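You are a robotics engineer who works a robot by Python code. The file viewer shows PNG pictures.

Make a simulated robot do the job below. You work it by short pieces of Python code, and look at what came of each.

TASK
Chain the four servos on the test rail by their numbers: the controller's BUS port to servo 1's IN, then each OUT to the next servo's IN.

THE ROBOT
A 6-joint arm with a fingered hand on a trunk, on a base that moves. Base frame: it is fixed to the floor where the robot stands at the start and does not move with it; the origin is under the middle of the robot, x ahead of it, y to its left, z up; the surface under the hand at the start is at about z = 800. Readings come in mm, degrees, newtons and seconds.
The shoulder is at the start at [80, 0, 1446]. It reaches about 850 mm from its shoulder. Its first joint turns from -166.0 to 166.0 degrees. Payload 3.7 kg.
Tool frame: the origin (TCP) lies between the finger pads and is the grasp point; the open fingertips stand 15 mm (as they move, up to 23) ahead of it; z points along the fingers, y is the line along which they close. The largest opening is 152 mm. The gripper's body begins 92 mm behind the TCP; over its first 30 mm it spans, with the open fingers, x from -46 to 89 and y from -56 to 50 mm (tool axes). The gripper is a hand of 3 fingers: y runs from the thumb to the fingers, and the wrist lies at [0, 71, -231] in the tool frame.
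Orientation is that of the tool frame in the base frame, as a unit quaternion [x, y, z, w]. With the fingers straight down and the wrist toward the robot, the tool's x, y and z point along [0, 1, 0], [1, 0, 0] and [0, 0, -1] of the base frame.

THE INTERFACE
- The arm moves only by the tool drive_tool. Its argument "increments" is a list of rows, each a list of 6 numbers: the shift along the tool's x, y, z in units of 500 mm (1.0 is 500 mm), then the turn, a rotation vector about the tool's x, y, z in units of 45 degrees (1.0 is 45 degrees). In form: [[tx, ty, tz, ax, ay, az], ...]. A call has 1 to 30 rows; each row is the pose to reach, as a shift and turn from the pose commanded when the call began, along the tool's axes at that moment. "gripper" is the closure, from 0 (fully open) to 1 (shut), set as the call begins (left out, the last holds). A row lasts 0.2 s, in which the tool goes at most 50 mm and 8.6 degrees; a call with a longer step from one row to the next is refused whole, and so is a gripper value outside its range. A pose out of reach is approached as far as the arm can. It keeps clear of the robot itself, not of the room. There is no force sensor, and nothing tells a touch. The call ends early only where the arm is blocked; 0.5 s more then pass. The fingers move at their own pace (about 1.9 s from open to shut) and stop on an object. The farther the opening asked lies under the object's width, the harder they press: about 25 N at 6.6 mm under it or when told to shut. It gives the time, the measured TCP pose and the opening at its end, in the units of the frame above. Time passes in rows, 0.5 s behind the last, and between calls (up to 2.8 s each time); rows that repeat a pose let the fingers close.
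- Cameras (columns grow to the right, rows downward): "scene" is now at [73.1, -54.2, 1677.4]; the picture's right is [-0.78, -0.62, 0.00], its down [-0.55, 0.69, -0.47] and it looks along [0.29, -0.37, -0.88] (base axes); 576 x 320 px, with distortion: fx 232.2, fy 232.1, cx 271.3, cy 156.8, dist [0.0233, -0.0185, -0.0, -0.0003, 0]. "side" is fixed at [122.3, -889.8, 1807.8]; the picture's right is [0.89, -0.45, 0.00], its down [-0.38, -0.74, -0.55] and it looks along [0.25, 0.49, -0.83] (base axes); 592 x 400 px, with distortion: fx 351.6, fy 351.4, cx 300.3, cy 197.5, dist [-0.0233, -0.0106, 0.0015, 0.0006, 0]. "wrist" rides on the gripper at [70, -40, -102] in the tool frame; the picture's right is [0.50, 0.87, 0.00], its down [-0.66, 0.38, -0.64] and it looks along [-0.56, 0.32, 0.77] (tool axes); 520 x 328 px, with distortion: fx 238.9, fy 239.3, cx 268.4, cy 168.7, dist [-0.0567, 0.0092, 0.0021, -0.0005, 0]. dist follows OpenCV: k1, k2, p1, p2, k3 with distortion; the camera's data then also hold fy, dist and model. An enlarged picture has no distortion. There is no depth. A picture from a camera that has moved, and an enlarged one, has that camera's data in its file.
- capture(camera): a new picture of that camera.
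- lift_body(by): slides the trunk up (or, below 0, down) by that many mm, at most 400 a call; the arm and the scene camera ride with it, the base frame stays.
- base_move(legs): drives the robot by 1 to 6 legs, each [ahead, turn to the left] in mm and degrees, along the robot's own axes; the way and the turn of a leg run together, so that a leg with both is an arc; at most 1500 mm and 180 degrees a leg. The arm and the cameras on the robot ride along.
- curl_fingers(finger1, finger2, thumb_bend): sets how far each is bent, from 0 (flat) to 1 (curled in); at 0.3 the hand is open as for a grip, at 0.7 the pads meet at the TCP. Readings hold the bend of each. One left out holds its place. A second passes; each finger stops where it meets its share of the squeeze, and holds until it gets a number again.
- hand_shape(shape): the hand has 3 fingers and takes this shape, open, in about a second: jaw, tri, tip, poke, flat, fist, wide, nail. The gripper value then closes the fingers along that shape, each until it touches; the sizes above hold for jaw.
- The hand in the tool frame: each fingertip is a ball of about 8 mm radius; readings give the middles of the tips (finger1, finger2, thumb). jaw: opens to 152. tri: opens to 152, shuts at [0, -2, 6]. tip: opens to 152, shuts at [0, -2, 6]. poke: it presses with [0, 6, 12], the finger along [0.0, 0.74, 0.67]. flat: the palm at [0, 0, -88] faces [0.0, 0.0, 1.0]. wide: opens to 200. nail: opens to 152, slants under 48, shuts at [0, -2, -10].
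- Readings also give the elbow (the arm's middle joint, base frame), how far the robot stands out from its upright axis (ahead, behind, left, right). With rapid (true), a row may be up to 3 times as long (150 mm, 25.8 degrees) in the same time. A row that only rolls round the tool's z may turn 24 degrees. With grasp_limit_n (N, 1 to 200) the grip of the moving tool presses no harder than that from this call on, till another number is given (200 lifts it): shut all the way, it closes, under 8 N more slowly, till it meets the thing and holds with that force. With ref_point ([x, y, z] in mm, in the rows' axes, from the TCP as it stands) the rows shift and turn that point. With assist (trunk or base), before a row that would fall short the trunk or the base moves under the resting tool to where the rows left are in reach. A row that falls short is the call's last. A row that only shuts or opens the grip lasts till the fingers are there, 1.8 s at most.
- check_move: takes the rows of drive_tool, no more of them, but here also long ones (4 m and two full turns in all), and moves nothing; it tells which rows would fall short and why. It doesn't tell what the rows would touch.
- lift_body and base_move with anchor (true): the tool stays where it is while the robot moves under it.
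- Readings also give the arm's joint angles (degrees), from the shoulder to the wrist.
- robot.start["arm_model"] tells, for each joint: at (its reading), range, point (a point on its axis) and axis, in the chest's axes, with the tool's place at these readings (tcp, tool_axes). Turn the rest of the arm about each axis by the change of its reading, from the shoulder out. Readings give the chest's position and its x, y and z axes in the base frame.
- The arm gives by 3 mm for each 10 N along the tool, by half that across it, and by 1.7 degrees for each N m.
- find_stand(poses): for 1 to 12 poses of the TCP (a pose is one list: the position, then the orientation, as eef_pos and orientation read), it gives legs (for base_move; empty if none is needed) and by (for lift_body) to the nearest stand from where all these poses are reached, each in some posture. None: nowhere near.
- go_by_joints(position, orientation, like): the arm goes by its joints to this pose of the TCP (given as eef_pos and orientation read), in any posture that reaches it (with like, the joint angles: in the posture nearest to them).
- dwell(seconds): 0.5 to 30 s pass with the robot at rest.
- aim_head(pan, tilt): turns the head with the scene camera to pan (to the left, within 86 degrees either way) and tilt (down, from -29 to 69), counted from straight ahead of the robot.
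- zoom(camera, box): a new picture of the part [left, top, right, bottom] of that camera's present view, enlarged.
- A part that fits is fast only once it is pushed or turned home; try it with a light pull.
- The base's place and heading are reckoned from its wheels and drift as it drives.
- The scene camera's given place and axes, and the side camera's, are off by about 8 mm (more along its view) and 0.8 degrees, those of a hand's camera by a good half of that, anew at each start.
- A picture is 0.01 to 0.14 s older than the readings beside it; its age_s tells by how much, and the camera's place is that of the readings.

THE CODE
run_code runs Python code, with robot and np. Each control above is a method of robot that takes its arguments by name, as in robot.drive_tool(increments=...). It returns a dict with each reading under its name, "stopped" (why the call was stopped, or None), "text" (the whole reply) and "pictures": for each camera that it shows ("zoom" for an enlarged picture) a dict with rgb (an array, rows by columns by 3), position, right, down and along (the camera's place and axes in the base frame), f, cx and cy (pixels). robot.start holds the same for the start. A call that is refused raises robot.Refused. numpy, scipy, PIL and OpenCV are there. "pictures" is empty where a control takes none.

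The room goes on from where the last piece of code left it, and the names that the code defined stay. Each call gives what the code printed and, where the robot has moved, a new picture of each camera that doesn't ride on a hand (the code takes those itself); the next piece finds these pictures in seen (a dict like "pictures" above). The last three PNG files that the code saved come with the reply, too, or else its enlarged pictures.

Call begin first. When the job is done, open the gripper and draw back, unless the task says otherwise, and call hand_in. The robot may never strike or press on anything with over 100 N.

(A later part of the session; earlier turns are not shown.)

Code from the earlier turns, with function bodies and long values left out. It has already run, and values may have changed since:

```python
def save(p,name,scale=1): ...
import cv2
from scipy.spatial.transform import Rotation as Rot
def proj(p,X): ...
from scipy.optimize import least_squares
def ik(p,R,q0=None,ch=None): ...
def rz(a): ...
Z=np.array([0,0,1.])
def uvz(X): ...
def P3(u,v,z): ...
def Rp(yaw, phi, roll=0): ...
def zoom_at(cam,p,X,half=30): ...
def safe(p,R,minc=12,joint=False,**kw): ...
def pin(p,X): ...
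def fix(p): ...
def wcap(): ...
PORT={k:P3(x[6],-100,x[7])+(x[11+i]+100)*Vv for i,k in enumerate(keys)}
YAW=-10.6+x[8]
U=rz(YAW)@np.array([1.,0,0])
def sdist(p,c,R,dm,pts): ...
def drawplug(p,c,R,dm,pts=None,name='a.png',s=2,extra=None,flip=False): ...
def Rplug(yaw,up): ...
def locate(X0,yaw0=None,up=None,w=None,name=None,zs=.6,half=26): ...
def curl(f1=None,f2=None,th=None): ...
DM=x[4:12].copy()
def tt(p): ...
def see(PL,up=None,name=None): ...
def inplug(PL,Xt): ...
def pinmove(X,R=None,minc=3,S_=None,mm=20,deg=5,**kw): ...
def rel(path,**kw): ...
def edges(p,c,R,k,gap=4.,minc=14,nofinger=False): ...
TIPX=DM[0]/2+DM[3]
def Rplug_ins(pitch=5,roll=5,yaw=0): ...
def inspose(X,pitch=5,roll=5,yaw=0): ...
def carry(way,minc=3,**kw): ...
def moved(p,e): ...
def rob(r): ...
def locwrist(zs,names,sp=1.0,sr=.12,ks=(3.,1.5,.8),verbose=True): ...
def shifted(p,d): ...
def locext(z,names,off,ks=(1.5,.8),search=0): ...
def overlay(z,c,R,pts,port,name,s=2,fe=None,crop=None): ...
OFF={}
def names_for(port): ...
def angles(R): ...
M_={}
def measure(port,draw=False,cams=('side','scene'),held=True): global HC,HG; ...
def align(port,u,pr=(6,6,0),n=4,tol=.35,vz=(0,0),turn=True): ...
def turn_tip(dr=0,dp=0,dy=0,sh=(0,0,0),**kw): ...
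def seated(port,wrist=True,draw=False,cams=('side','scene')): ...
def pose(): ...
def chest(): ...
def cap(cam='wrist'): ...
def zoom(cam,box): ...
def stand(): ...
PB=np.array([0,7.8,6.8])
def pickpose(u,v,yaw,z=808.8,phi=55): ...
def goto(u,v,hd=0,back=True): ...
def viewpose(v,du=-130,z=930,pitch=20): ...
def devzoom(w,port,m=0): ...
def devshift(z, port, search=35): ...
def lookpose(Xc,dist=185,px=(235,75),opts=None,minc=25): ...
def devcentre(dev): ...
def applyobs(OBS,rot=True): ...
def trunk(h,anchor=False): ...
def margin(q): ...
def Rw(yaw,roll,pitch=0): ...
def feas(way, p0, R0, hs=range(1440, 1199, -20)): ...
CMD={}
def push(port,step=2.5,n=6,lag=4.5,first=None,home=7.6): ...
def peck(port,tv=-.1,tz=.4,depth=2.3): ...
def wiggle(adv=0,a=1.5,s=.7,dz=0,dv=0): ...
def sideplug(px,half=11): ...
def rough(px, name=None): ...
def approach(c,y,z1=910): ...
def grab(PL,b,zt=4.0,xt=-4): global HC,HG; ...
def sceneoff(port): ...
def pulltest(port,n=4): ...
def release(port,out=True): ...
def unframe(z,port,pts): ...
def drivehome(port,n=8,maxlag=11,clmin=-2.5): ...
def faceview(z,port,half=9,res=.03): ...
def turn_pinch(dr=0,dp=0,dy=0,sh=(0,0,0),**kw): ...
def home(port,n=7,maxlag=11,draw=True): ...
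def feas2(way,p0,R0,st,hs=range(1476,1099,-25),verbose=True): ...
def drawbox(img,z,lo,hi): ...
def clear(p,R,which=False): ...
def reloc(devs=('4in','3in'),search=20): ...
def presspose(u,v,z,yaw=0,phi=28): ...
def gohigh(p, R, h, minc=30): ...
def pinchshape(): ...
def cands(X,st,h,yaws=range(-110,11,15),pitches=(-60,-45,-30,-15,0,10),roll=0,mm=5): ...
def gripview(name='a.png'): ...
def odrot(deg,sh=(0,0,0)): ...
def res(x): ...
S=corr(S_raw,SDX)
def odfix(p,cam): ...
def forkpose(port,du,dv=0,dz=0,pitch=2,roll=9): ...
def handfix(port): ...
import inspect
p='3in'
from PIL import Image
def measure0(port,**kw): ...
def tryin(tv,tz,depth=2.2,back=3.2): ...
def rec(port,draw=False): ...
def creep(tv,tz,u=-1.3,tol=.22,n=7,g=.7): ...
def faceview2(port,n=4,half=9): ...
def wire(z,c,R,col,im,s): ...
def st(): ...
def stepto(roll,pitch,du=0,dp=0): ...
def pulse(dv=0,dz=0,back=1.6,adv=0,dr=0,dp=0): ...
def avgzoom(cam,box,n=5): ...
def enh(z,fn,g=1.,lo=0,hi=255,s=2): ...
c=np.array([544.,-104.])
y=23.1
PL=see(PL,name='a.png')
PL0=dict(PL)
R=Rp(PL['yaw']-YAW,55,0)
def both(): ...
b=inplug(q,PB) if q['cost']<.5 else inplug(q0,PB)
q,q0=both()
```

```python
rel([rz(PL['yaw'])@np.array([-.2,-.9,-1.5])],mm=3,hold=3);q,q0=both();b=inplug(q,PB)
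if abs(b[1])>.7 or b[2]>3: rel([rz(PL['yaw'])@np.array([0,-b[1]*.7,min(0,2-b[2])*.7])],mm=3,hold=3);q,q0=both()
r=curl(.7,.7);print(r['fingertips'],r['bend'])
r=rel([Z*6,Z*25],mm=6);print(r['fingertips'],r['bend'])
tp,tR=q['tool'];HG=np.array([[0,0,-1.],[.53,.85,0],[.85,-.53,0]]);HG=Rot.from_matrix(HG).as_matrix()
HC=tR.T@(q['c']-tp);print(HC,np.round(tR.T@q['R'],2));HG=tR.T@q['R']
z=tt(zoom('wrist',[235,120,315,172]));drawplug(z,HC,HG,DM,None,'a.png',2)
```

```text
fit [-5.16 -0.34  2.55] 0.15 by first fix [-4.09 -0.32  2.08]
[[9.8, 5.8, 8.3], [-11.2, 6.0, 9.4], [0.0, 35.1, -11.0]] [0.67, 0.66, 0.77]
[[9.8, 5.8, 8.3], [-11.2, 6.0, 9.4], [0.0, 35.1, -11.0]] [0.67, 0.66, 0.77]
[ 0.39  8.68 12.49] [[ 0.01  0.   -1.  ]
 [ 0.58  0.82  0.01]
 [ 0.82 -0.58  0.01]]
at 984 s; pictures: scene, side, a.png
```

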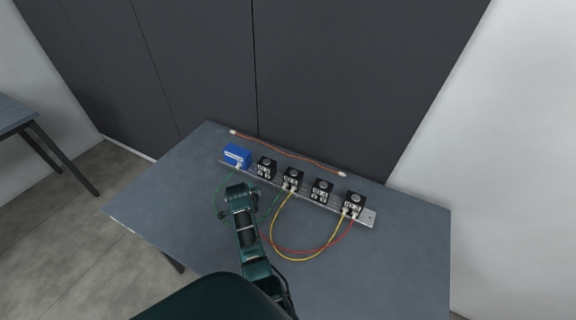

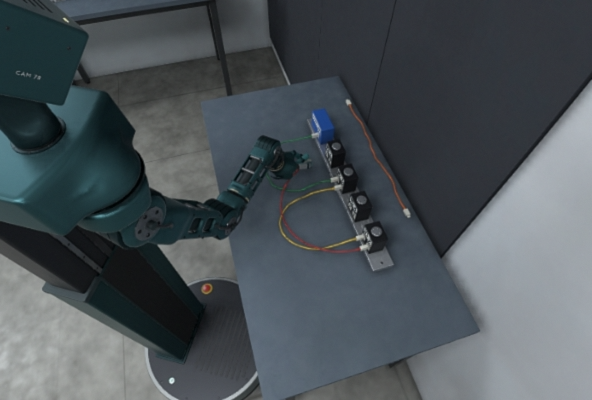

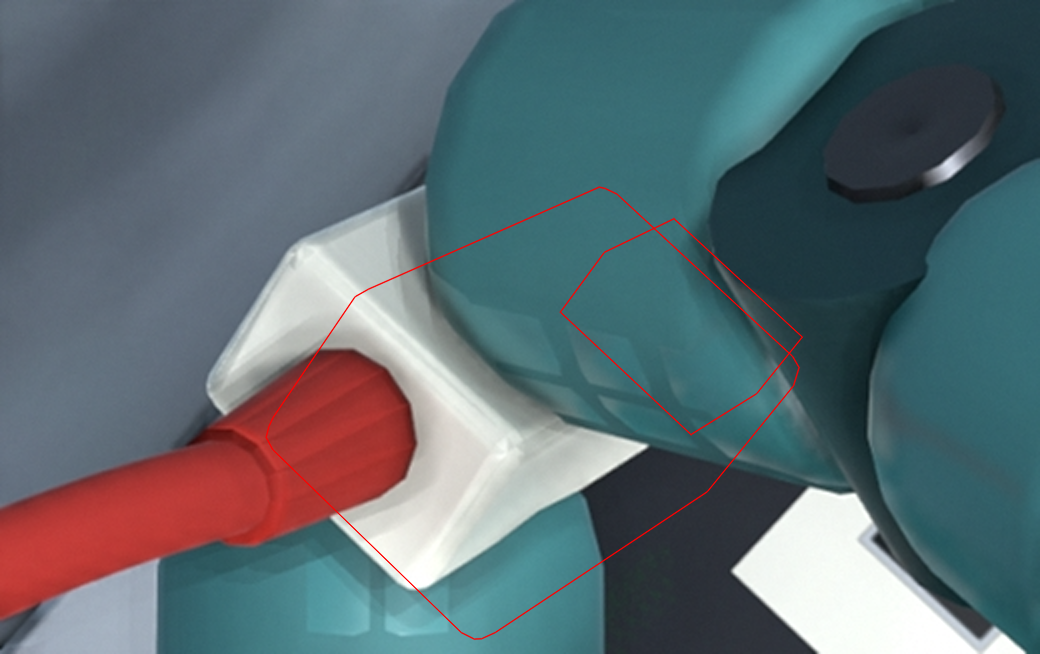

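```python
def cornerfit(z,uvs,sg,s=2):
    global HC,HG
    L,W,H=DM[:3]/2-.35
    X=np.array([[-L,a*W,b*H] for a,b in sg]);uv=(np.array(uvs,float)-(s-1)/2)/s;c0,R0=HC.copy(),HG.copy()
    f=lambda x:np.r_[(pin(z,c0+x[:3]+X@(Rot.from_rotvec(np.radians(x[3:])).as_matrix()@R0).T)-uv).ravel()/1.5,x[:3]/4,x[3:]/2.5]
    s_=least_squares(f,np.zeros(6));HC=c0+s_.x[:3];HG=Rot.from_rotvec(np.radians(s_.x[3:])).as_matrix()@R0;print(s_.x,np.round(s_.fun[:8]*1.5,1))
L,W,H=DM[:3]/2
print({(a,b):np.round(pin(z,(HC+HG@np.array([-L,a*W,b*H]))[None])[0]*2) for a in(-1,1) for b in(-1,1)})
cornerfit(z,[(300,245),(210,385),(415,590),(515,445)],[(-1,-1),(-1,1),(1,1),(1,-1)])
print(HC,np.round(HG,2));drawplug(z,HC,HG,DM,None,'a.png',2)
```

```text
{(-1, -1): array([353., 284.]), (-1, 1): array([248., 439.]), (1, -1): array([587., 506.]), (1, 1): array([470., 655.])}
[-0.61 -2.33  2.76 -1.42 -0.05 -1.04] [ 0.1 -1.2 -0.3  1.3 -0.1 -1.3  0.3  1.2]
[-0.22  6.35 15.25] [[ 0.02  0.02 -1.  ]
 [ 0.6   0.8   0.02]
 [ 0.8  -0.6   0.01]]
at 984 s; pictures: a.png
```

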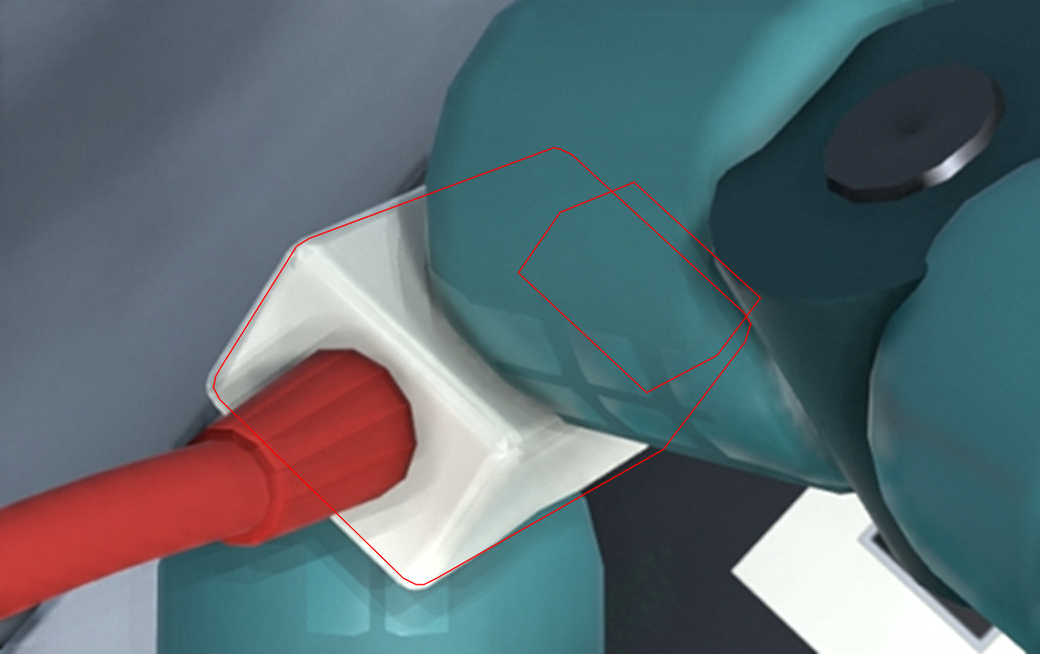

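```python
for d in (-22,0,7.5):
    a=inspose(PORT[p]+U*d,0,0);q_,e=ik(*a);print(d,clear(*a),round(e,2),np.round(q_))
Rq=Rplug_ins(0,0);r=carry([(P3(545,-100,845),Rplug_ins(0,0,10)),(PORT[p]-U*22-Rq[:,0]*TIPX,Rq)],minc=8)
for k in range(3): measure0(p,cams=('side',),draw=k==2)
print(HC,np.round(HG,3))
```

```text
-22 [ 39.26  36.25 252.98] 0.0 [-79.  38.   0.  57. -10. -86.  50.]
0 [ 39.26  14.88 230.98] 0.0 [-77.  42.   0.  49.  -9. -82.  49.]
7.5 [ 39.26   7.38 223.48] 0.0 [-76.  44.   0.  46.  -9. -80.  49.]
tip [-21.91  -2.45  -0.14] pitch,roll,yaw [1.5 0.1 2.7] | hand shift [ 0.3  -0.49 -0.37] n 22 [('wrist', 73), ('side', 62)] fix [-0.7 -0.5 -0.1]
tip [-21.9   -2.39  -0.22] pitch,roll,yaw [1.7 0.  2.8] | hand shift [ 0.14 -0.08 -0.16] n 22 [('wrist', 75), ('side', 63)] fix [-0.5 -0.6 -0.2]
tip [-21.89  -2.39  -0.22] pitch,roll,yaw [ 1.7 -0.3  2.8] | hand shift [-0.09  0.08  0.15] n 21 [('wrist', 74), ('side', 64)] fix [-0.7 -0.5 -0.1]
[ 0.12  5.87 14.86] [[ 0.07  0.01 -1.  ]
 [ 0.57  0.82  0.05]
 [ 0.82 -0.57  0.05]]
at 985 s; pictures: scene, side, a.png, b.png
```

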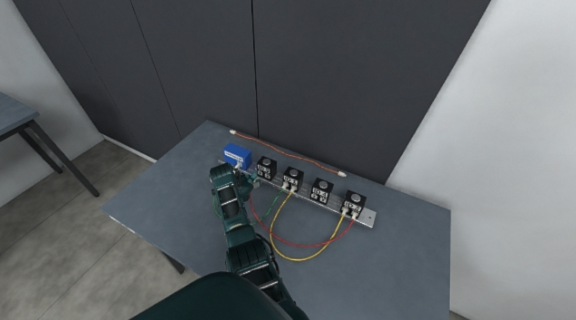

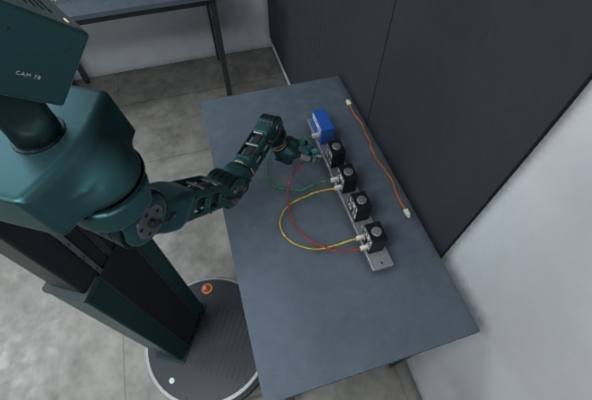

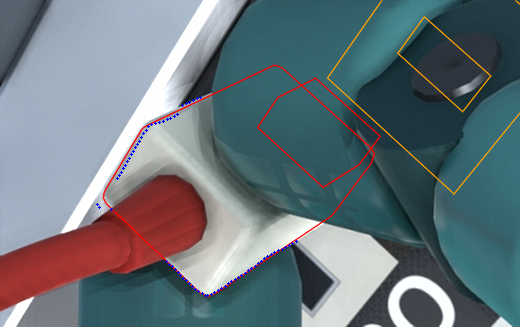

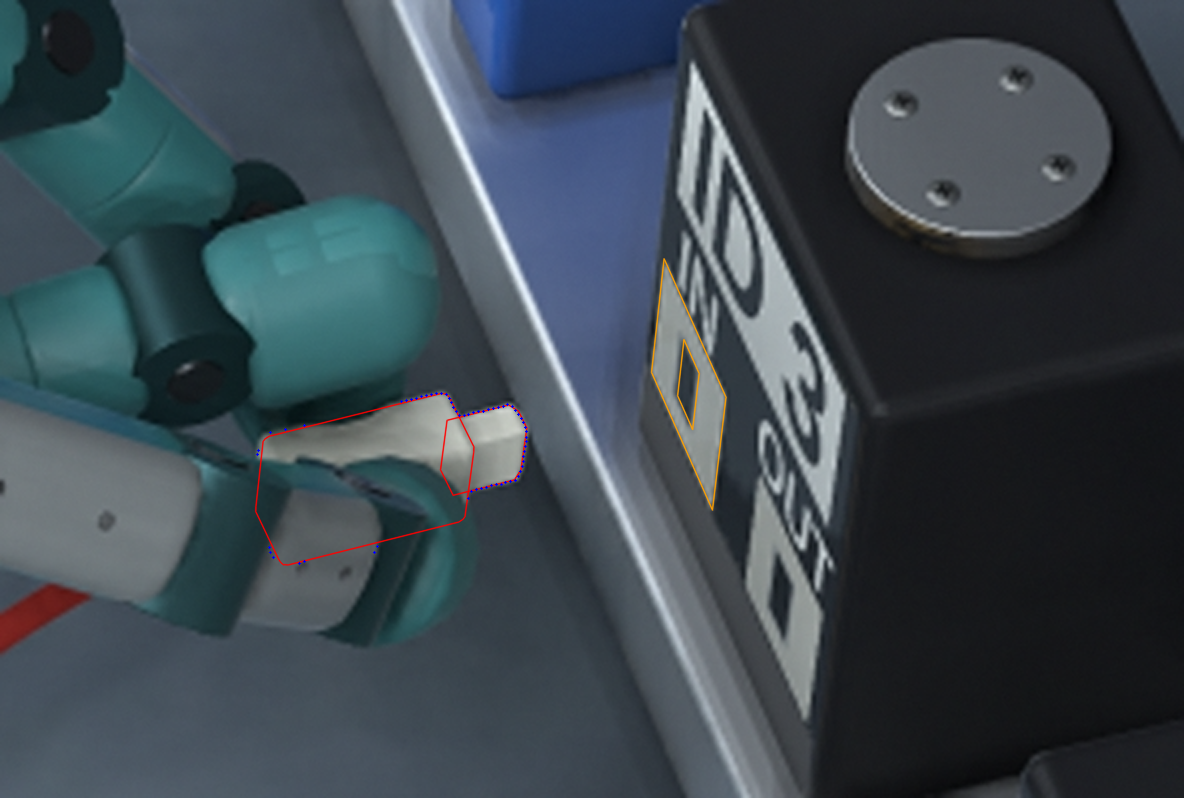

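```python
measure0(p);tip=align(p,-7,pr=(0,0,0),n=1,tol=.5,vz=(0,0))
for k in range(3): measure0(p,draw=k==2)
save(wcap(),'d.png');print(HC,np.round(HG,3))
import shutil
Image.fromarray(np.vstack([np.array(Image.open('a.png').convert('RGB')),np.array(Image.open('d.png').convert('RGB'))])).save('a.png');Image.open('b.png').save('b.png');Image.open('c.png').resize((1152,640)).save('c.png')
```

```text
tip [-21.89  -2.59  -0.01] pitch,roll,yaw [ 1.2 -0.1  2.4] | hand shift [-0.06  0.04 -0.01] n 21 [('wrist', 74), ('side', 62), ('scene', 21)] fix [-0.7 -0.5 -0.1]
tip [-21.91  -2.61   0.01] pitch,roll,yaw [1.1 0.1 2.3] | hand shift [ 0.1  -0.09 -0.16] n 22 [('wrist', 75), ('side', 62), ('scene', 21)] fix [-0.6 -0.6 -0.2]
tip [-7.62  0.79 -0.34] pitch,roll,yaw [-1.2 -0.3 -0.2] | hand shift [-0.57  0.26  0.8 ] n 15 [('wrist', 91), ('side', 63), ('scene', 20)] fix [-1.  -0.4 -0.6]
tip [-7.6   0.79 -0.34] pitch,roll,yaw [-1.2 -0.2 -0.2] | hand shift [-0.03  0.01  0.04] n 15 [('wrist', 91), ('side', 62), ('scene', 19)] fix [-1.1 -0.3 -0.6]
tip [-7.62  0.79 -0.33] pitch,roll,yaw [-1.2 -0.2 -0.2] | hand shift [ 0.01 -0.   -0.01] n 15 [('wrist', 91), ('side', 63), ('scene', 19)] fix [-1.1 -0.3 -0.6]
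tip [-7.62  0.79 -0.33] pitch,roll,yaw [-1.2 -0.3 -0.2] | hand shift [-0.  0.  0.] n 15 [('wrist', 91), ('side', 62), ('scene', 19)] fix [-1.1 -0.3 -0.6]
[-0.43  6.1  15.52] [[ 0.06  0.01 -1.  ]
 [ 0.59  0.8   0.04]
 [ 0.8  -0.59  0.04]]
at 987 s; pictures: scene, side, a.png, b.png, c.png
```

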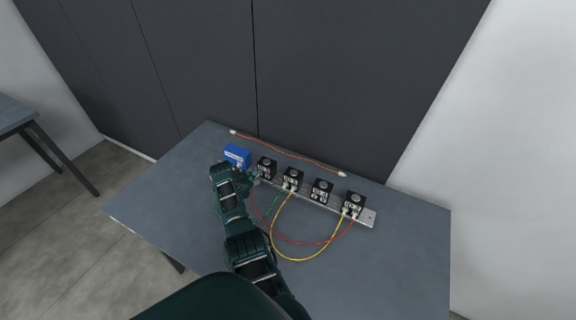

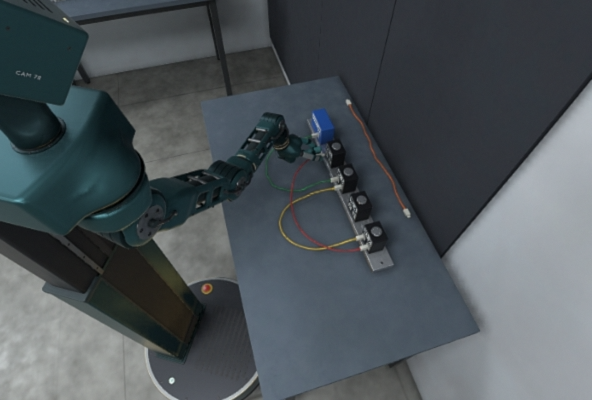

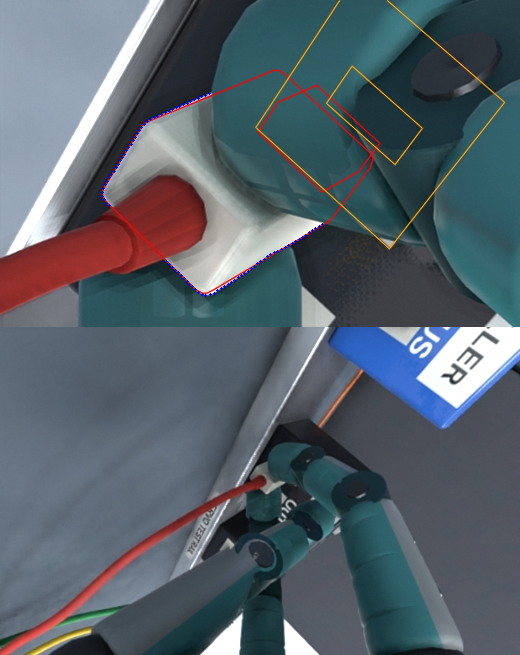

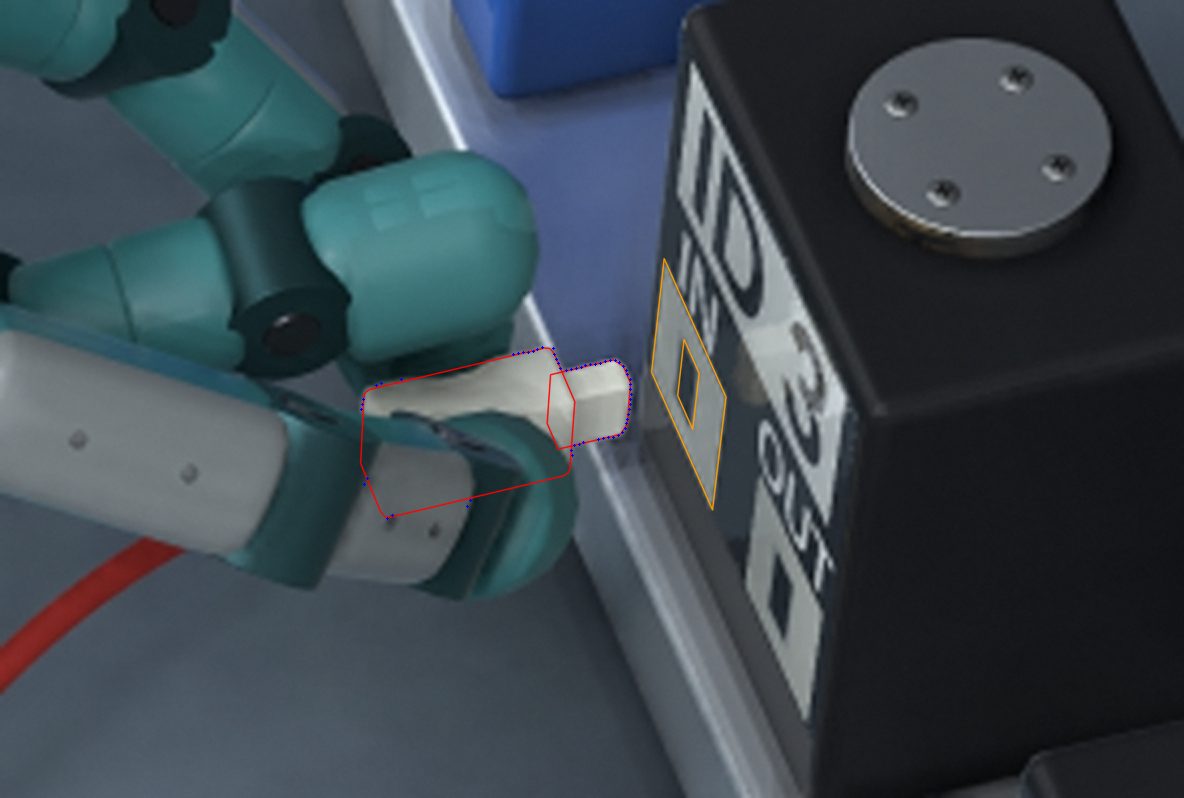

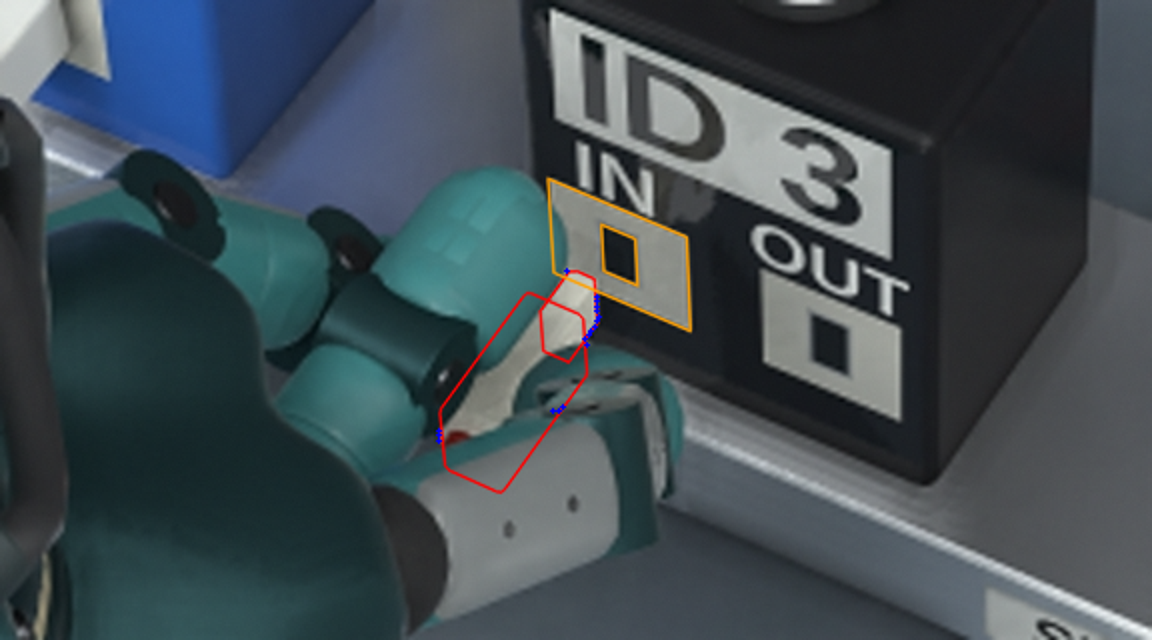

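```python
tip=align(p,-2.5,pr=(0,0,0),n=2,tol=.45,vz=(-.1,.1));print(clear(*pose()))
tip,an=measure0(p)
rel([P3(0,(-.1-tip[1])*.5,(.1-tip[2])*.5),P3(2.8-tip[0],(-.1-tip[1])*.5,(.1-tip[2])*.5)],mm=1.,hold=3);CMD['u']=2.8
measure0(p);tip,an=measure0(p,draw=True);print(HC,np.round(HG,2))
```

```text
tip [-7.61  0.79 -0.33] pitch,roll,yaw [-1.2 -0.3 -0.2] | hand shift [-0.    0.    0.01] n 15 [('wrist', 91), ('side', 63), ('scene', 19)] fix [-1.  -0.3 -0.6]
tip [-3.91 -0.44 -1.33] pitch,roll,yaw [ 0.6 -0.1 -0.3] | hand shift [ 0.28 -0.16 -0.42] n 18 [('wrist', 90), ('side', 53), ('scene', 17)] fix [-1.5 -0.5  0.6]
tip [-2.08 -0.7   0.64] pitch,roll,yaw [-0.1 -0.1 -0.1] | hand shift [-0.48  0.3   0.73] n 11 [('wrist', 90), ('side', 58), ('scene', 21)] fix [-0.3 -0.4  0.2]
[ 40.01  16.45 232.55]
tip [-2.08 -0.69  0.64] pitch,roll,yaw [-0.1 -0.1 -0.1] | hand shift [ 0. -0.  0.] n 11 [('wrist', 90), ('side', 58), ('scene', 21)] fix [-0.3 -0.4  0.2]
tip [ 0.3  -0.01  0.41] pitch,roll,yaw [ 1.9 -0.1 -1.9] | hand shift [ 0.56 -0.66 -1.3 ] n 13 [('wrist', 89), ('side', 35)] fix [-0.6  0.   0.7]
tip [ 0.18 -0.01  0.37] pitch,roll,yaw [ 2.1 -0.2 -2.1] | hand shift [ 0.06 -0.05 -0.11] n 13 [('wrist', 89), ('side', 32), ('scene', 4)] fix [-0.6  0.   0.7]
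[-0.02  5.53 14.43] [[ 0.02  0.01 -1.  ]
 [ 0.57  0.82  0.02]
 [ 0.82 -0.57  0.01]]
at 990 s; pictures: scene, side, a.png, b.png, c.png
```

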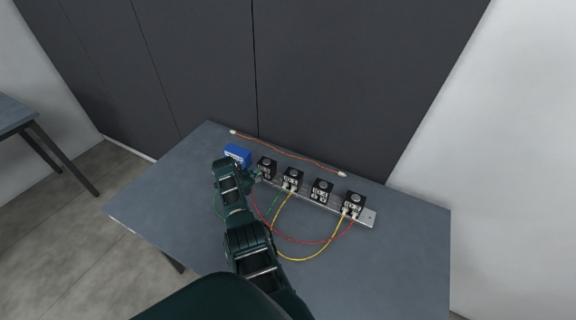

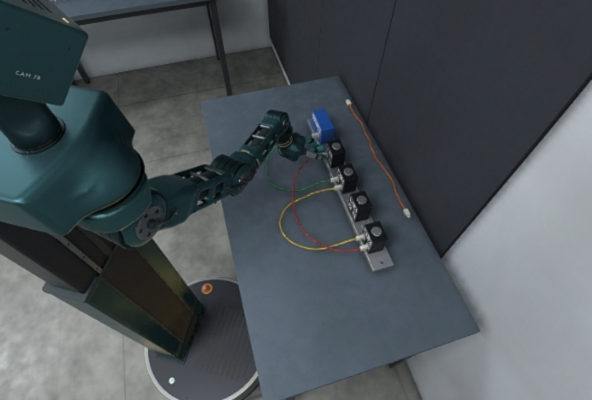

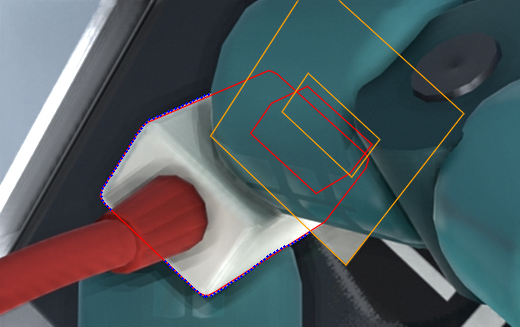

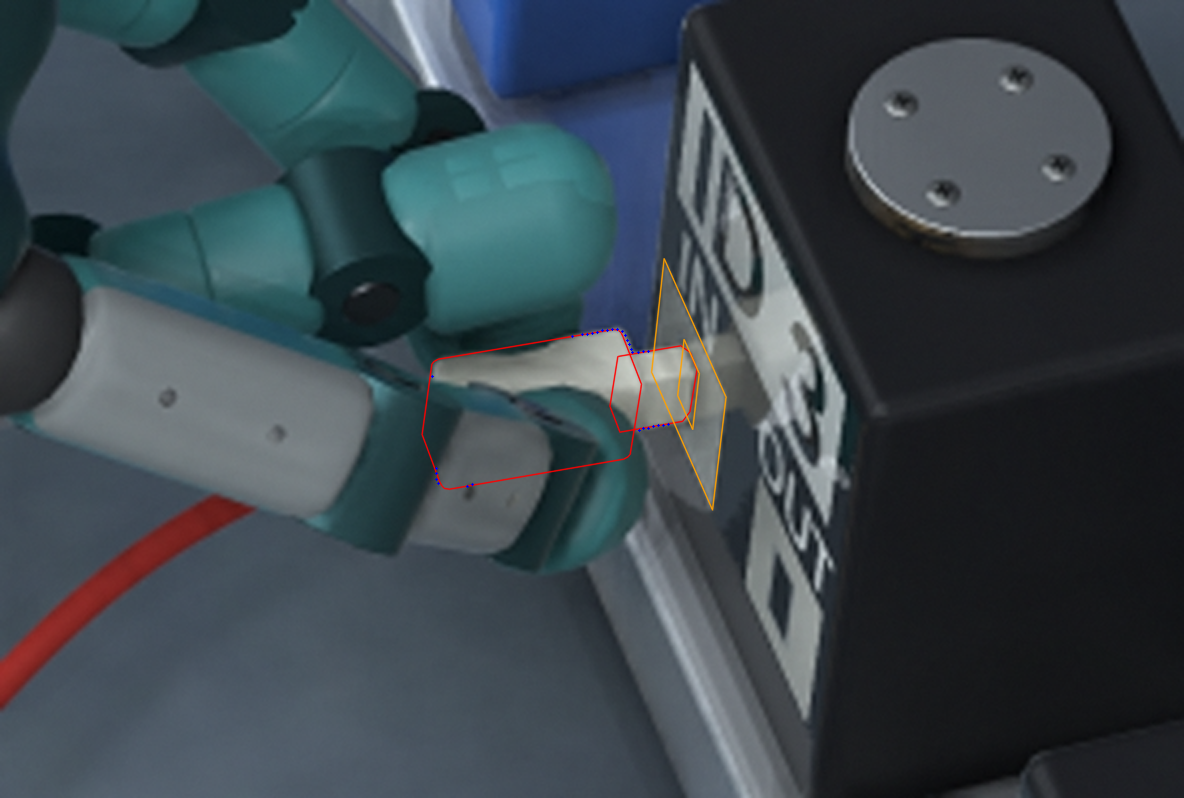

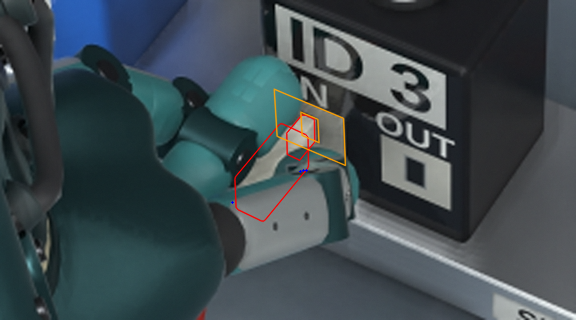

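```python
def looks(port,fn='a.png'):
    out=[];row2=[]
    for nm,z,_ in M_['views'][1:]:
        out.append(faceview(z,port)[:600,:600])
        uv=pin(z,PORT[port][None])[0].astype(int);cr=z['rgb'][max(0,uv[1]-45):uv[1]+55,uv[0]-60:uv[0]+40].astype(float)
        cr=cv2.resize(cr,(600,600),interpolation=cv2.INTER_CUBIC);row2.append(np.clip((cr-30)*1.5,0,255).astype('uint8'))
    Image.fromarray(np.vstack([np.hstack(out),np.hstack(row2)])).save(fn)
looks(p)
```

```text
at 990 s; pictures: a.png
```

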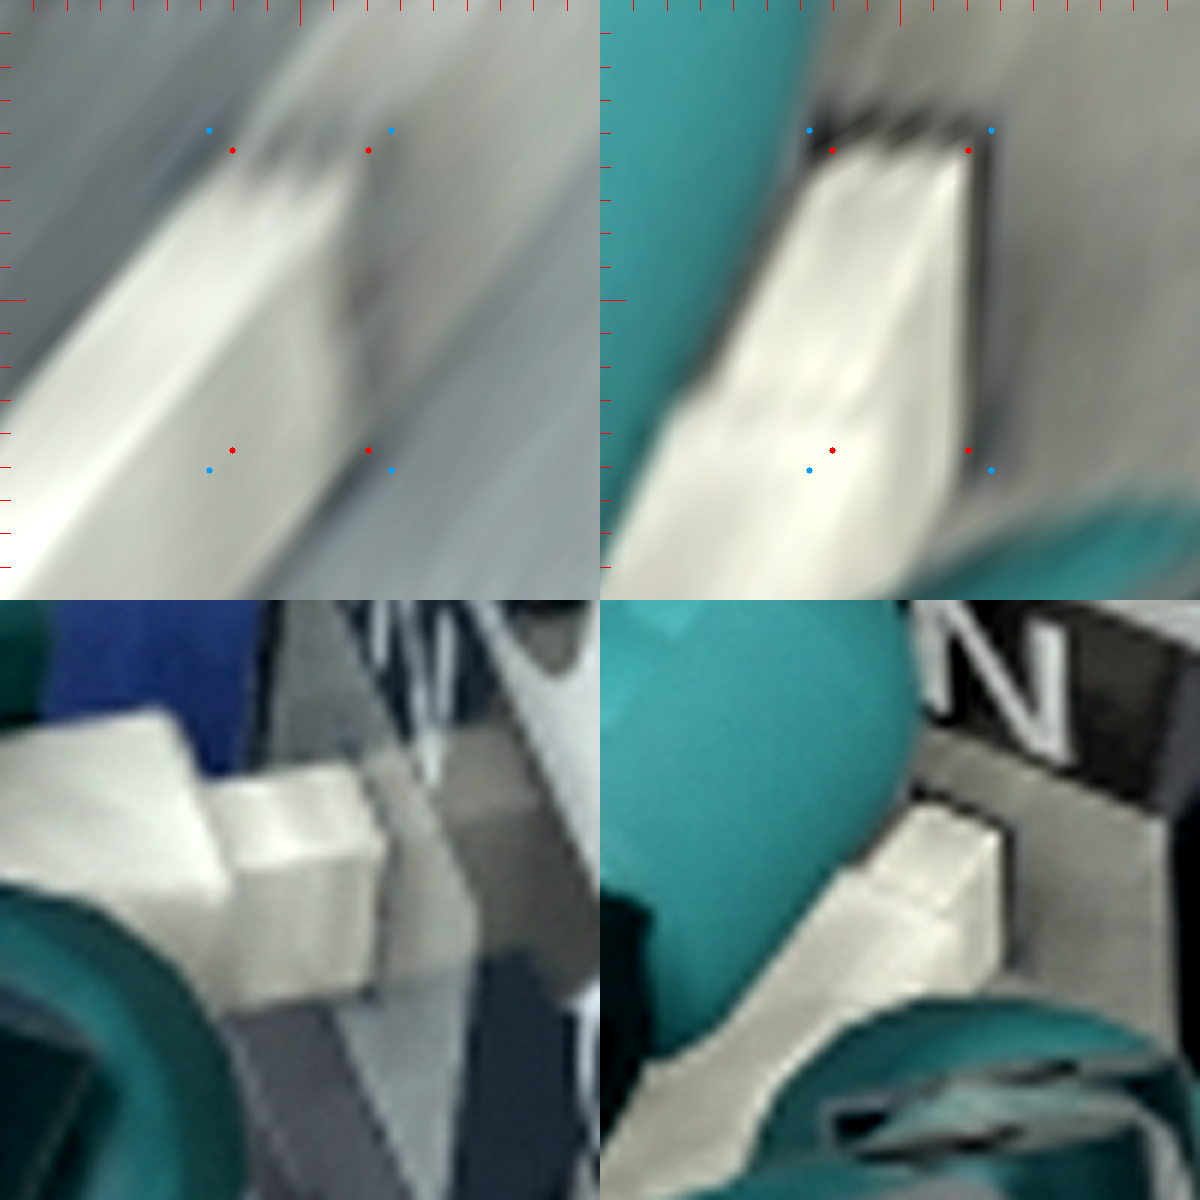

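```python
def st(draw=False):
    tip,an=measure0(p,draw=draw);print('     ',clear(*pose()),HC,np.round(HG[:,0],3),round(HG[0,1],3));return tip,an
tip,an=M_['tip'],angles(M_['R'])
for k in range(2):
    rel([P3(1.3,np.clip(an[2]*.3,-.8,.8),np.clip(-an[0]*.3,-.8,.8))],mm=1,hold=3);CMD['u']+=1.3;tip,an=st()
looks(p)
```

```text
tip [ 0.89 -0.02  0.3 ] pitch,roll,yaw [ 2.6 -0.1 -0.8] | hand shift [-0.32  0.03  0.29] n 13 [('wrist', 90), ('side', 31), ('scene', 8)] fix [-1.7 -1.3  0. ]
      [ 40.71  10.84 226.94] [-0.33  5.56 14.72] [0.04 0.56 0.83] 0.013
tip [ 0.7  -0.01  0.18] pitch,roll,yaw [ 2.  -0.2 -1.8] | hand shift [ 0.2  -0.29 -0.81] n 13 [('wrist', 90), ('side', 27), ('scene', 9)] fix [-1.2 -0.5 -0.6]
      [ 41.13  10.59 226.69] [-0.13  5.27 13.91] [0.03 0.57 0.82] 0.008
at 993 s; pictures: scene, side, a.png
```

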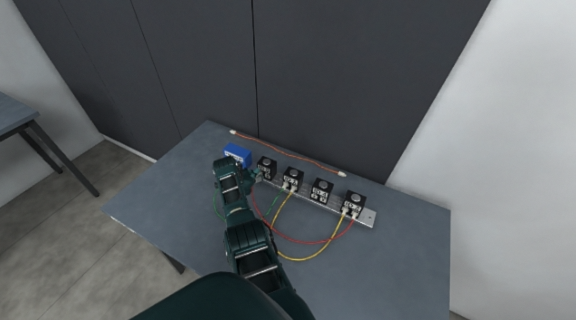

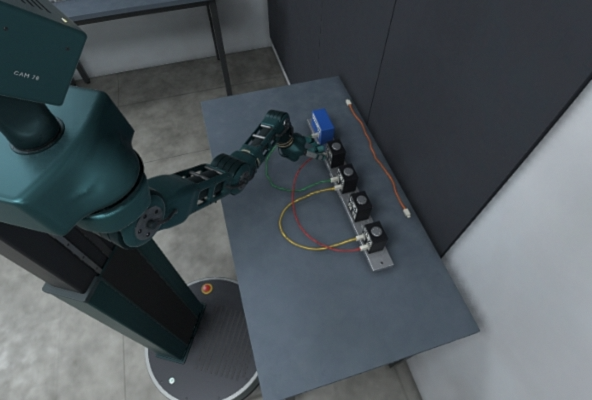

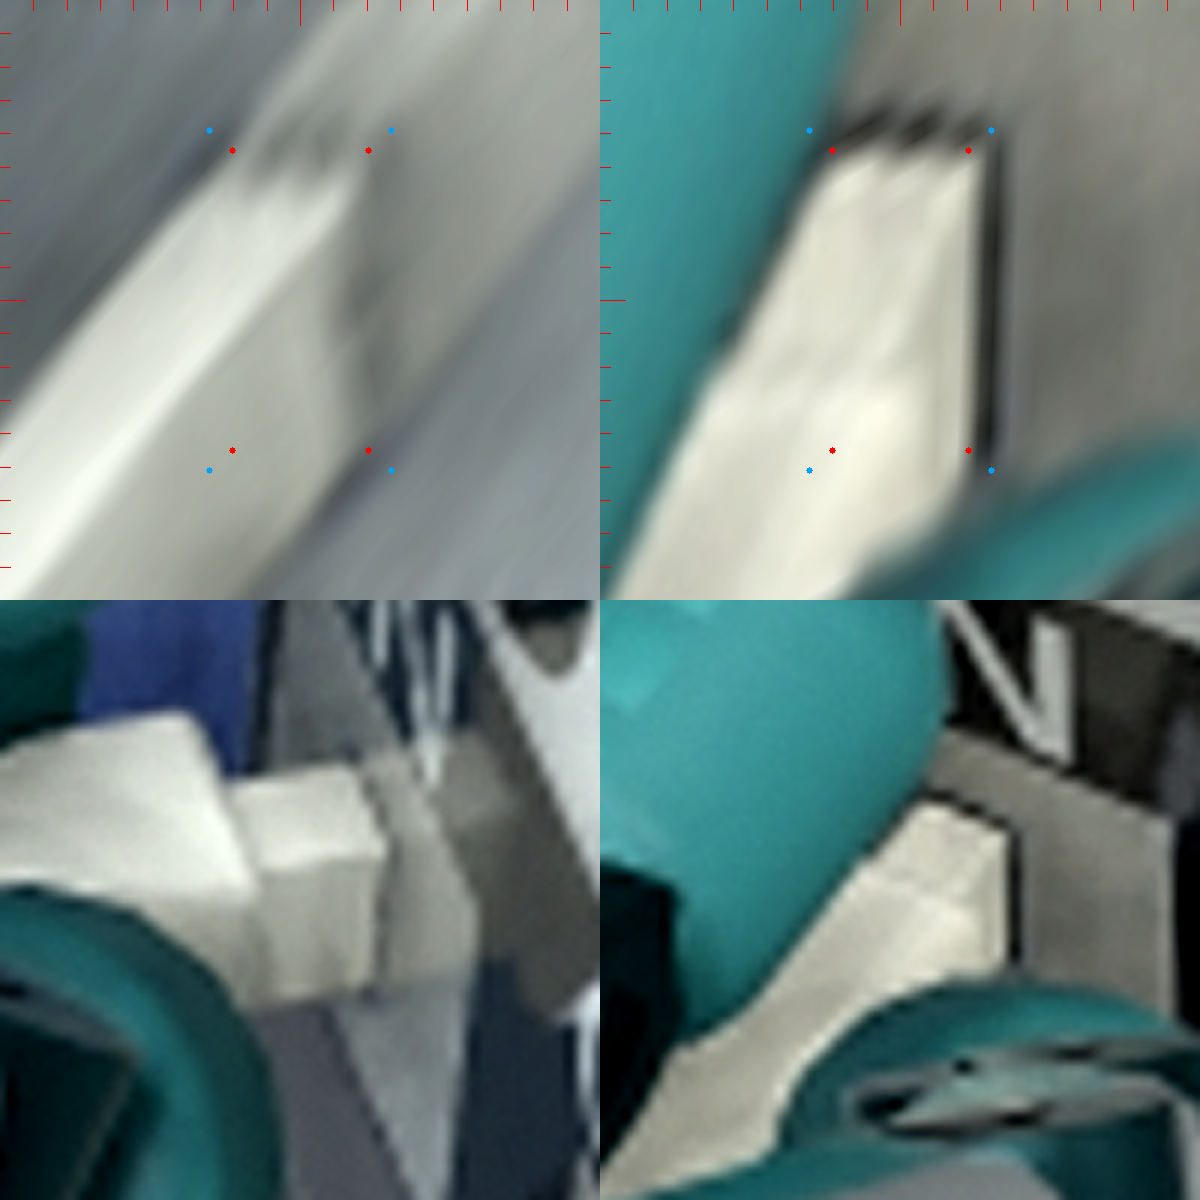

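```python
def measure3(port,draw=False,sh=1.0):
    global HC,HG
    names=names_for(port);zh=fix(zoom('wrist',[235,120,315,172]));tp,tR=zh['tool'];t=M_.get('t3',np.zeros(3)).copy();t0=t.copy();views=[]
    for cam in ('side','scene'):
        p_=S if cam=='side' else cap('scene');z=zoom_at(cam,shifted(p_,OFF[cam]*p_['f']),PORT[port]-U*12,30)
        d,n=locext(z,names,OFF[cam],ks=(2.5,1.2,.8))
        if n>25: OFF[cam]=d;views.append((cam,shifted(z,d*z['f']),.25))
    c,R=tp+t+tR@HC,tR@HG;R0=R.copy()
    for kk in (2.,1.5,1.,.6):
        ob2=[];pw=edges(zh,c-t,R,max(2.5,min(kk,1.2)/(130/zh['f'])),gap=4)
        for nm,z,sg in views:
            mm=np.linalg.norm(c-z['position'])/z['f'];pts=edges(z,c,R,max(2.5,kk/mm),gap=2.,nofinger=True)
            if len(pts) and (c+R[:,0]*TIPX-PORT[port])@U>-.8: pts=unframe(z,port,pts)
            if len(pts)>3: ob2.append((nm,z,mm,max(sg,kk/4),pts))
        mw=np.linalg.norm(c-zh['position'])/zh['f']
        def f(x):
            Rr=Rot.from_rotvec(np.radians(x[3:6])).as_matrix()@R;cc=c+x[:3];tt_=t+x[6:]
            return np.concatenate([rob(sdist(z,cc,Rr,DM,pts)*mm/sg)*.7 for nm,z,mm,sg,pts in ob2]+[rob(sdist(zh,cc-tt_,Rr,DM,pw)*mw/max(.15,kk/4))*.7,(tR.T@(cc-tp-tt_)-HC)/1.,(tt_-t0)/sh,np.degrees(Rot.from_matrix(Rr@R0.T).as_rotvec())/3])
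        s=least_squares(f,np.zeros(9));c=c+s.x[:3];R=Rot.from_rotvec(np.radians(s.x[3:6])).as_matrix()@R;t=t+s.x[6:]
    hc,hg=tR.T@(c-tp-t),tR.T@R;tip=uvz(c+R[:,0]*TIPX-PORT[port])
    print('tip',tip,'pitch,roll,yaw',np.round(angles(R),1),'| HC',np.round(hc,2),np.round(hg[:,0],3),len(pw),[(o[0],len(o[4])) for o in ob2],'fix',np.round(uvz(t),1))
    zh2=dict(zh);zh2['position']=zh['position']+t
    HC,HG=hc,hg;M_.update(c=c,R=R,tip=tip,tool=(tp+t,tR),views=[('wrist',zh2,.15)]+views,ob=ob2,t3=.5*t+.5*t0)
    if draw:
        for (nm,z,_),fn in zip(M_['views'],['a.png','b.png','c.png']):
            pts=[o[4] for o in ob2 if o[0]==nm]+[pw];overlay(z,c,R,pts[0],port,fn,s=2 if nm!='wrist' else 1)
    return tip,angles(R)
M_['t3']=M_['tool'][0]-pose()[0]
measure3(p);tip,an=measure3(p)
rel([P3(1.5,np.clip(an[2]*.3,-.8,.8),np.clip(-an[0]*.3,-.8,.8))],mm=1,hold=3);CMD['u']+=1.5;measure3(p);tip,an=measure3(p,draw=True);print(CMD)
```

```text
tip [ 1.66  0.98 -1.07] pitch,roll,yaw [ 2.1 -0.5 -1.1] | HC [ 0.36  5.08 13.36] [0.04 0.57 0.82] 90 [('side', 35), ('scene', 12)] fix [ 0.3 -0.2 -2. ]
tip [ 1.84  1.28 -1.46] pitch,roll,yaw [ 2.2 -0.6 -1.1] | HC [ 0.58  4.99 13.07] [0.04 0.57 0.82] 90 [('side', 35), ('scene', 12)] fix [ 0.7 -0.2 -2.4]
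tip [ 1.93  1.56 -1.76] pitch,roll,yaw [ 1.4 -0.6 -1.1] | HC [ 0.66  5.   12.72] [0.04 0.58 0.81] 90 [('side', 35), ('scene', 10)] fix [ 1.  -0.1 -2.8]
tip [ 2.04  1.71 -1.94] pitch,roll,yaw [ 1.4 -0.6 -1.1] | HC [ 0.74  4.97 12.61] [0.04 0.58 0.81] 90 [('side', 35), ('scene', 10)] fix [ 1.2 -0.  -3. ]
{'u': 6.8999999999999995}
at 994 s; pictures: scene, side, a.png, b.png, c.png
```

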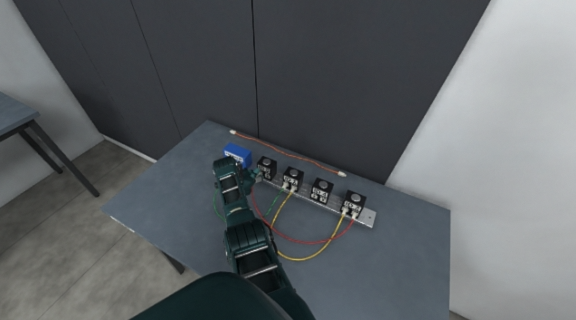

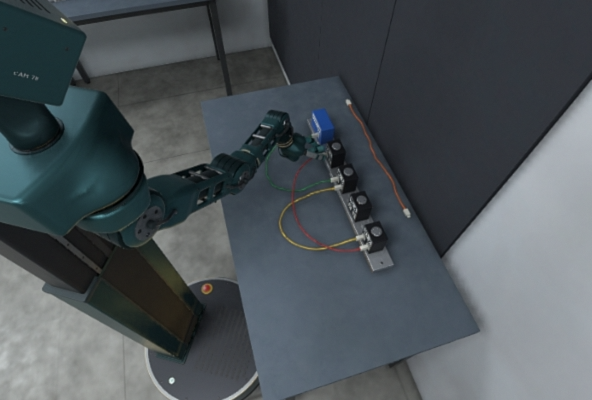

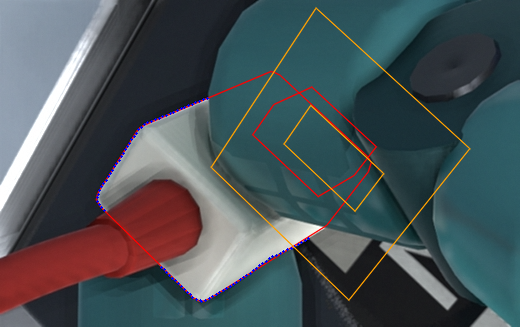

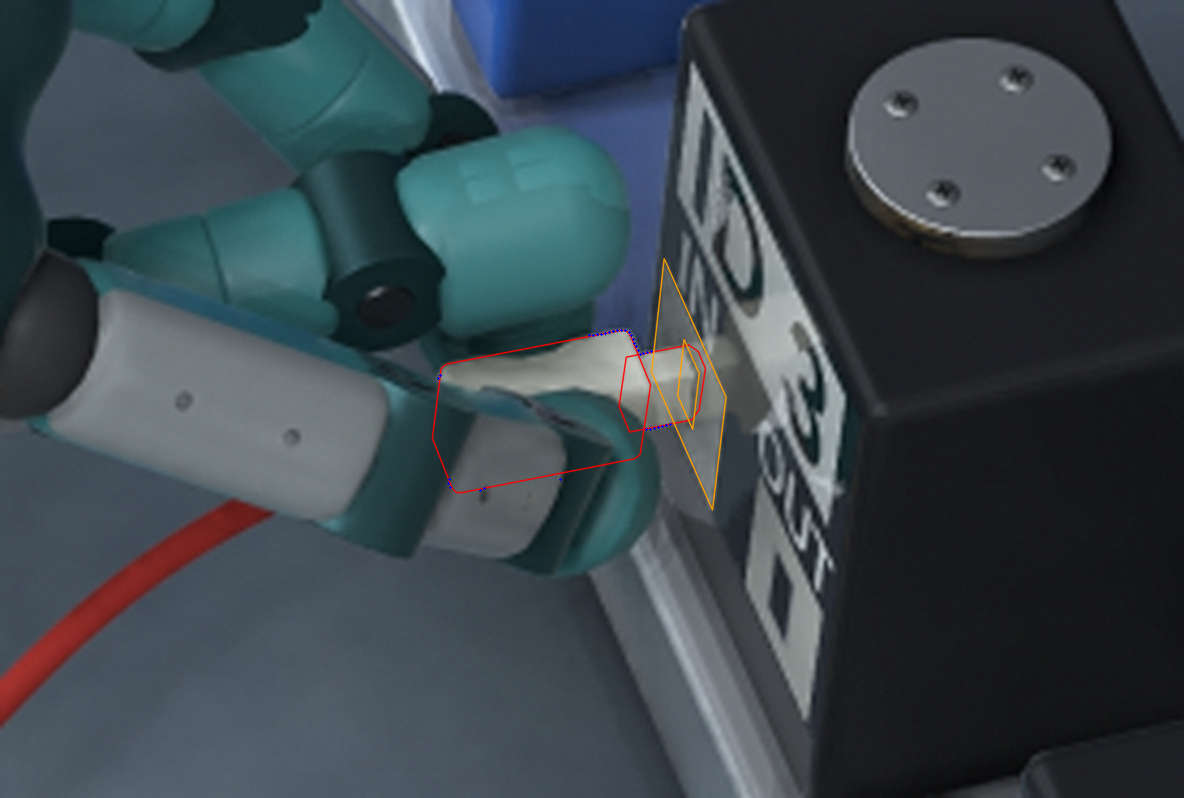

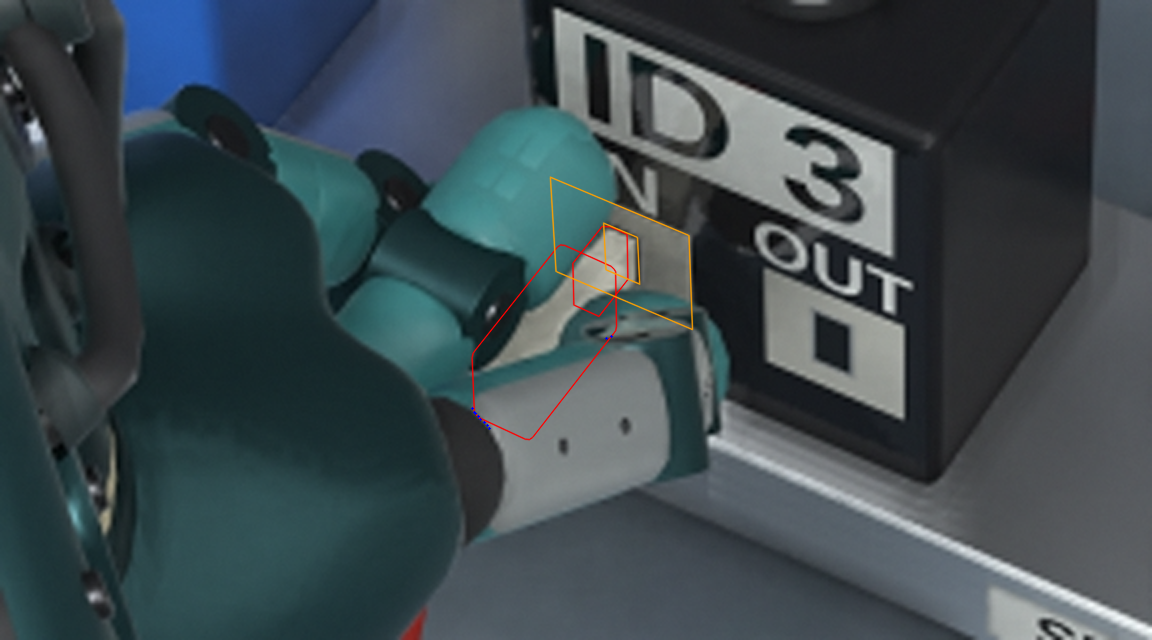

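```python
s3=inspect.getsource(measure3).replace("def measure3(port,draw=False,sh=1.0):","def measure3(port,draw=False,sh=1.0,ins=1.,use=('side',)):").replace("if len(pts)>3: ob2","if len(pts)>3 and nm in use: ob2").replace("(tt_-t0)/sh,","(tt_-t0)/sh,(uvz(cc+Rr[:,0]*TIPX-PORT[port])[1:]-[0,.15])/.2*ins,")
SRC_measure3=s3;exec(s3)
M_['t3']=P3(-1.,-.6,-.5);HC=np.array([-.13,5.2,13.6])
measure3(p);tip,an=measure3(p)
def sweep(drs,du=0):
    global tip,an
    for i,dr in enumerate(drs):
        turn_tip(dr,0,0,sh=(du if i==0 else 0,np.clip(an[2]*.25,-.6,.6),np.clip(-an[0]*.25,-.6,.6)),hold=3);CMD['u']+=du if i==0 else 0;tip,an=measure3(p);print('      in-grip roll',round(np.degrees(HG[0,1]),1))
        if tip[0]>2.2: return True
    return False
ok=sweep([1.7,1.7,1.7],du=-1.5)
looks(p)
```

```text
tip [1.4  0.   0.16] pitch,roll,yaw [ 1.3 -0.4 -1.3] | HC [ 0.39  5.11 13.06] [0.04 0.58 0.81] 89 [('side', 35)] fix [ 0.2 -1.3 -0.8]
tip [1.38 0.   0.16] pitch,roll,yaw [ 1.5 -0.6 -1.3] | HC [ 0.6   5.01 12.78] [0.04 0.58 0.81] 88 [('side', 35)] fix [ 0.4 -1.5 -0.8]
tip [ 1.47 -0.01  0.14] pitch,roll,yaw [ 0.1 -2.1 -0.3] | HC [ 0.85  4.99 12.66] [0.05 0.59 0.8 ] 90 [('side', 29)] fix [ 0.9 -1.2 -0.4]
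      in-grip roll 0.3
tip [ 1.61 -0.    0.15] pitch,roll,yaw [ 0.1 -3.1 -0.2] | HC [ 0.87  4.93 12.57] [0.05 0.59 0.8 ] 91 [('side', 33)] fix [ 1.  -1.5 -0.5]
      in-grip roll 0.7
tip [1.63 0.02 0.19] pitch,roll,yaw [-1.7 -3.6 -0.4] | HC [ 0.97  5.   12.27] [0.06 0.62 0.79] 92 [('side', 37)] fix [ 1.  -1.1 -0.7]
      in-grip roll 2.1
at 997 s; pictures: scene, side, a.png
```

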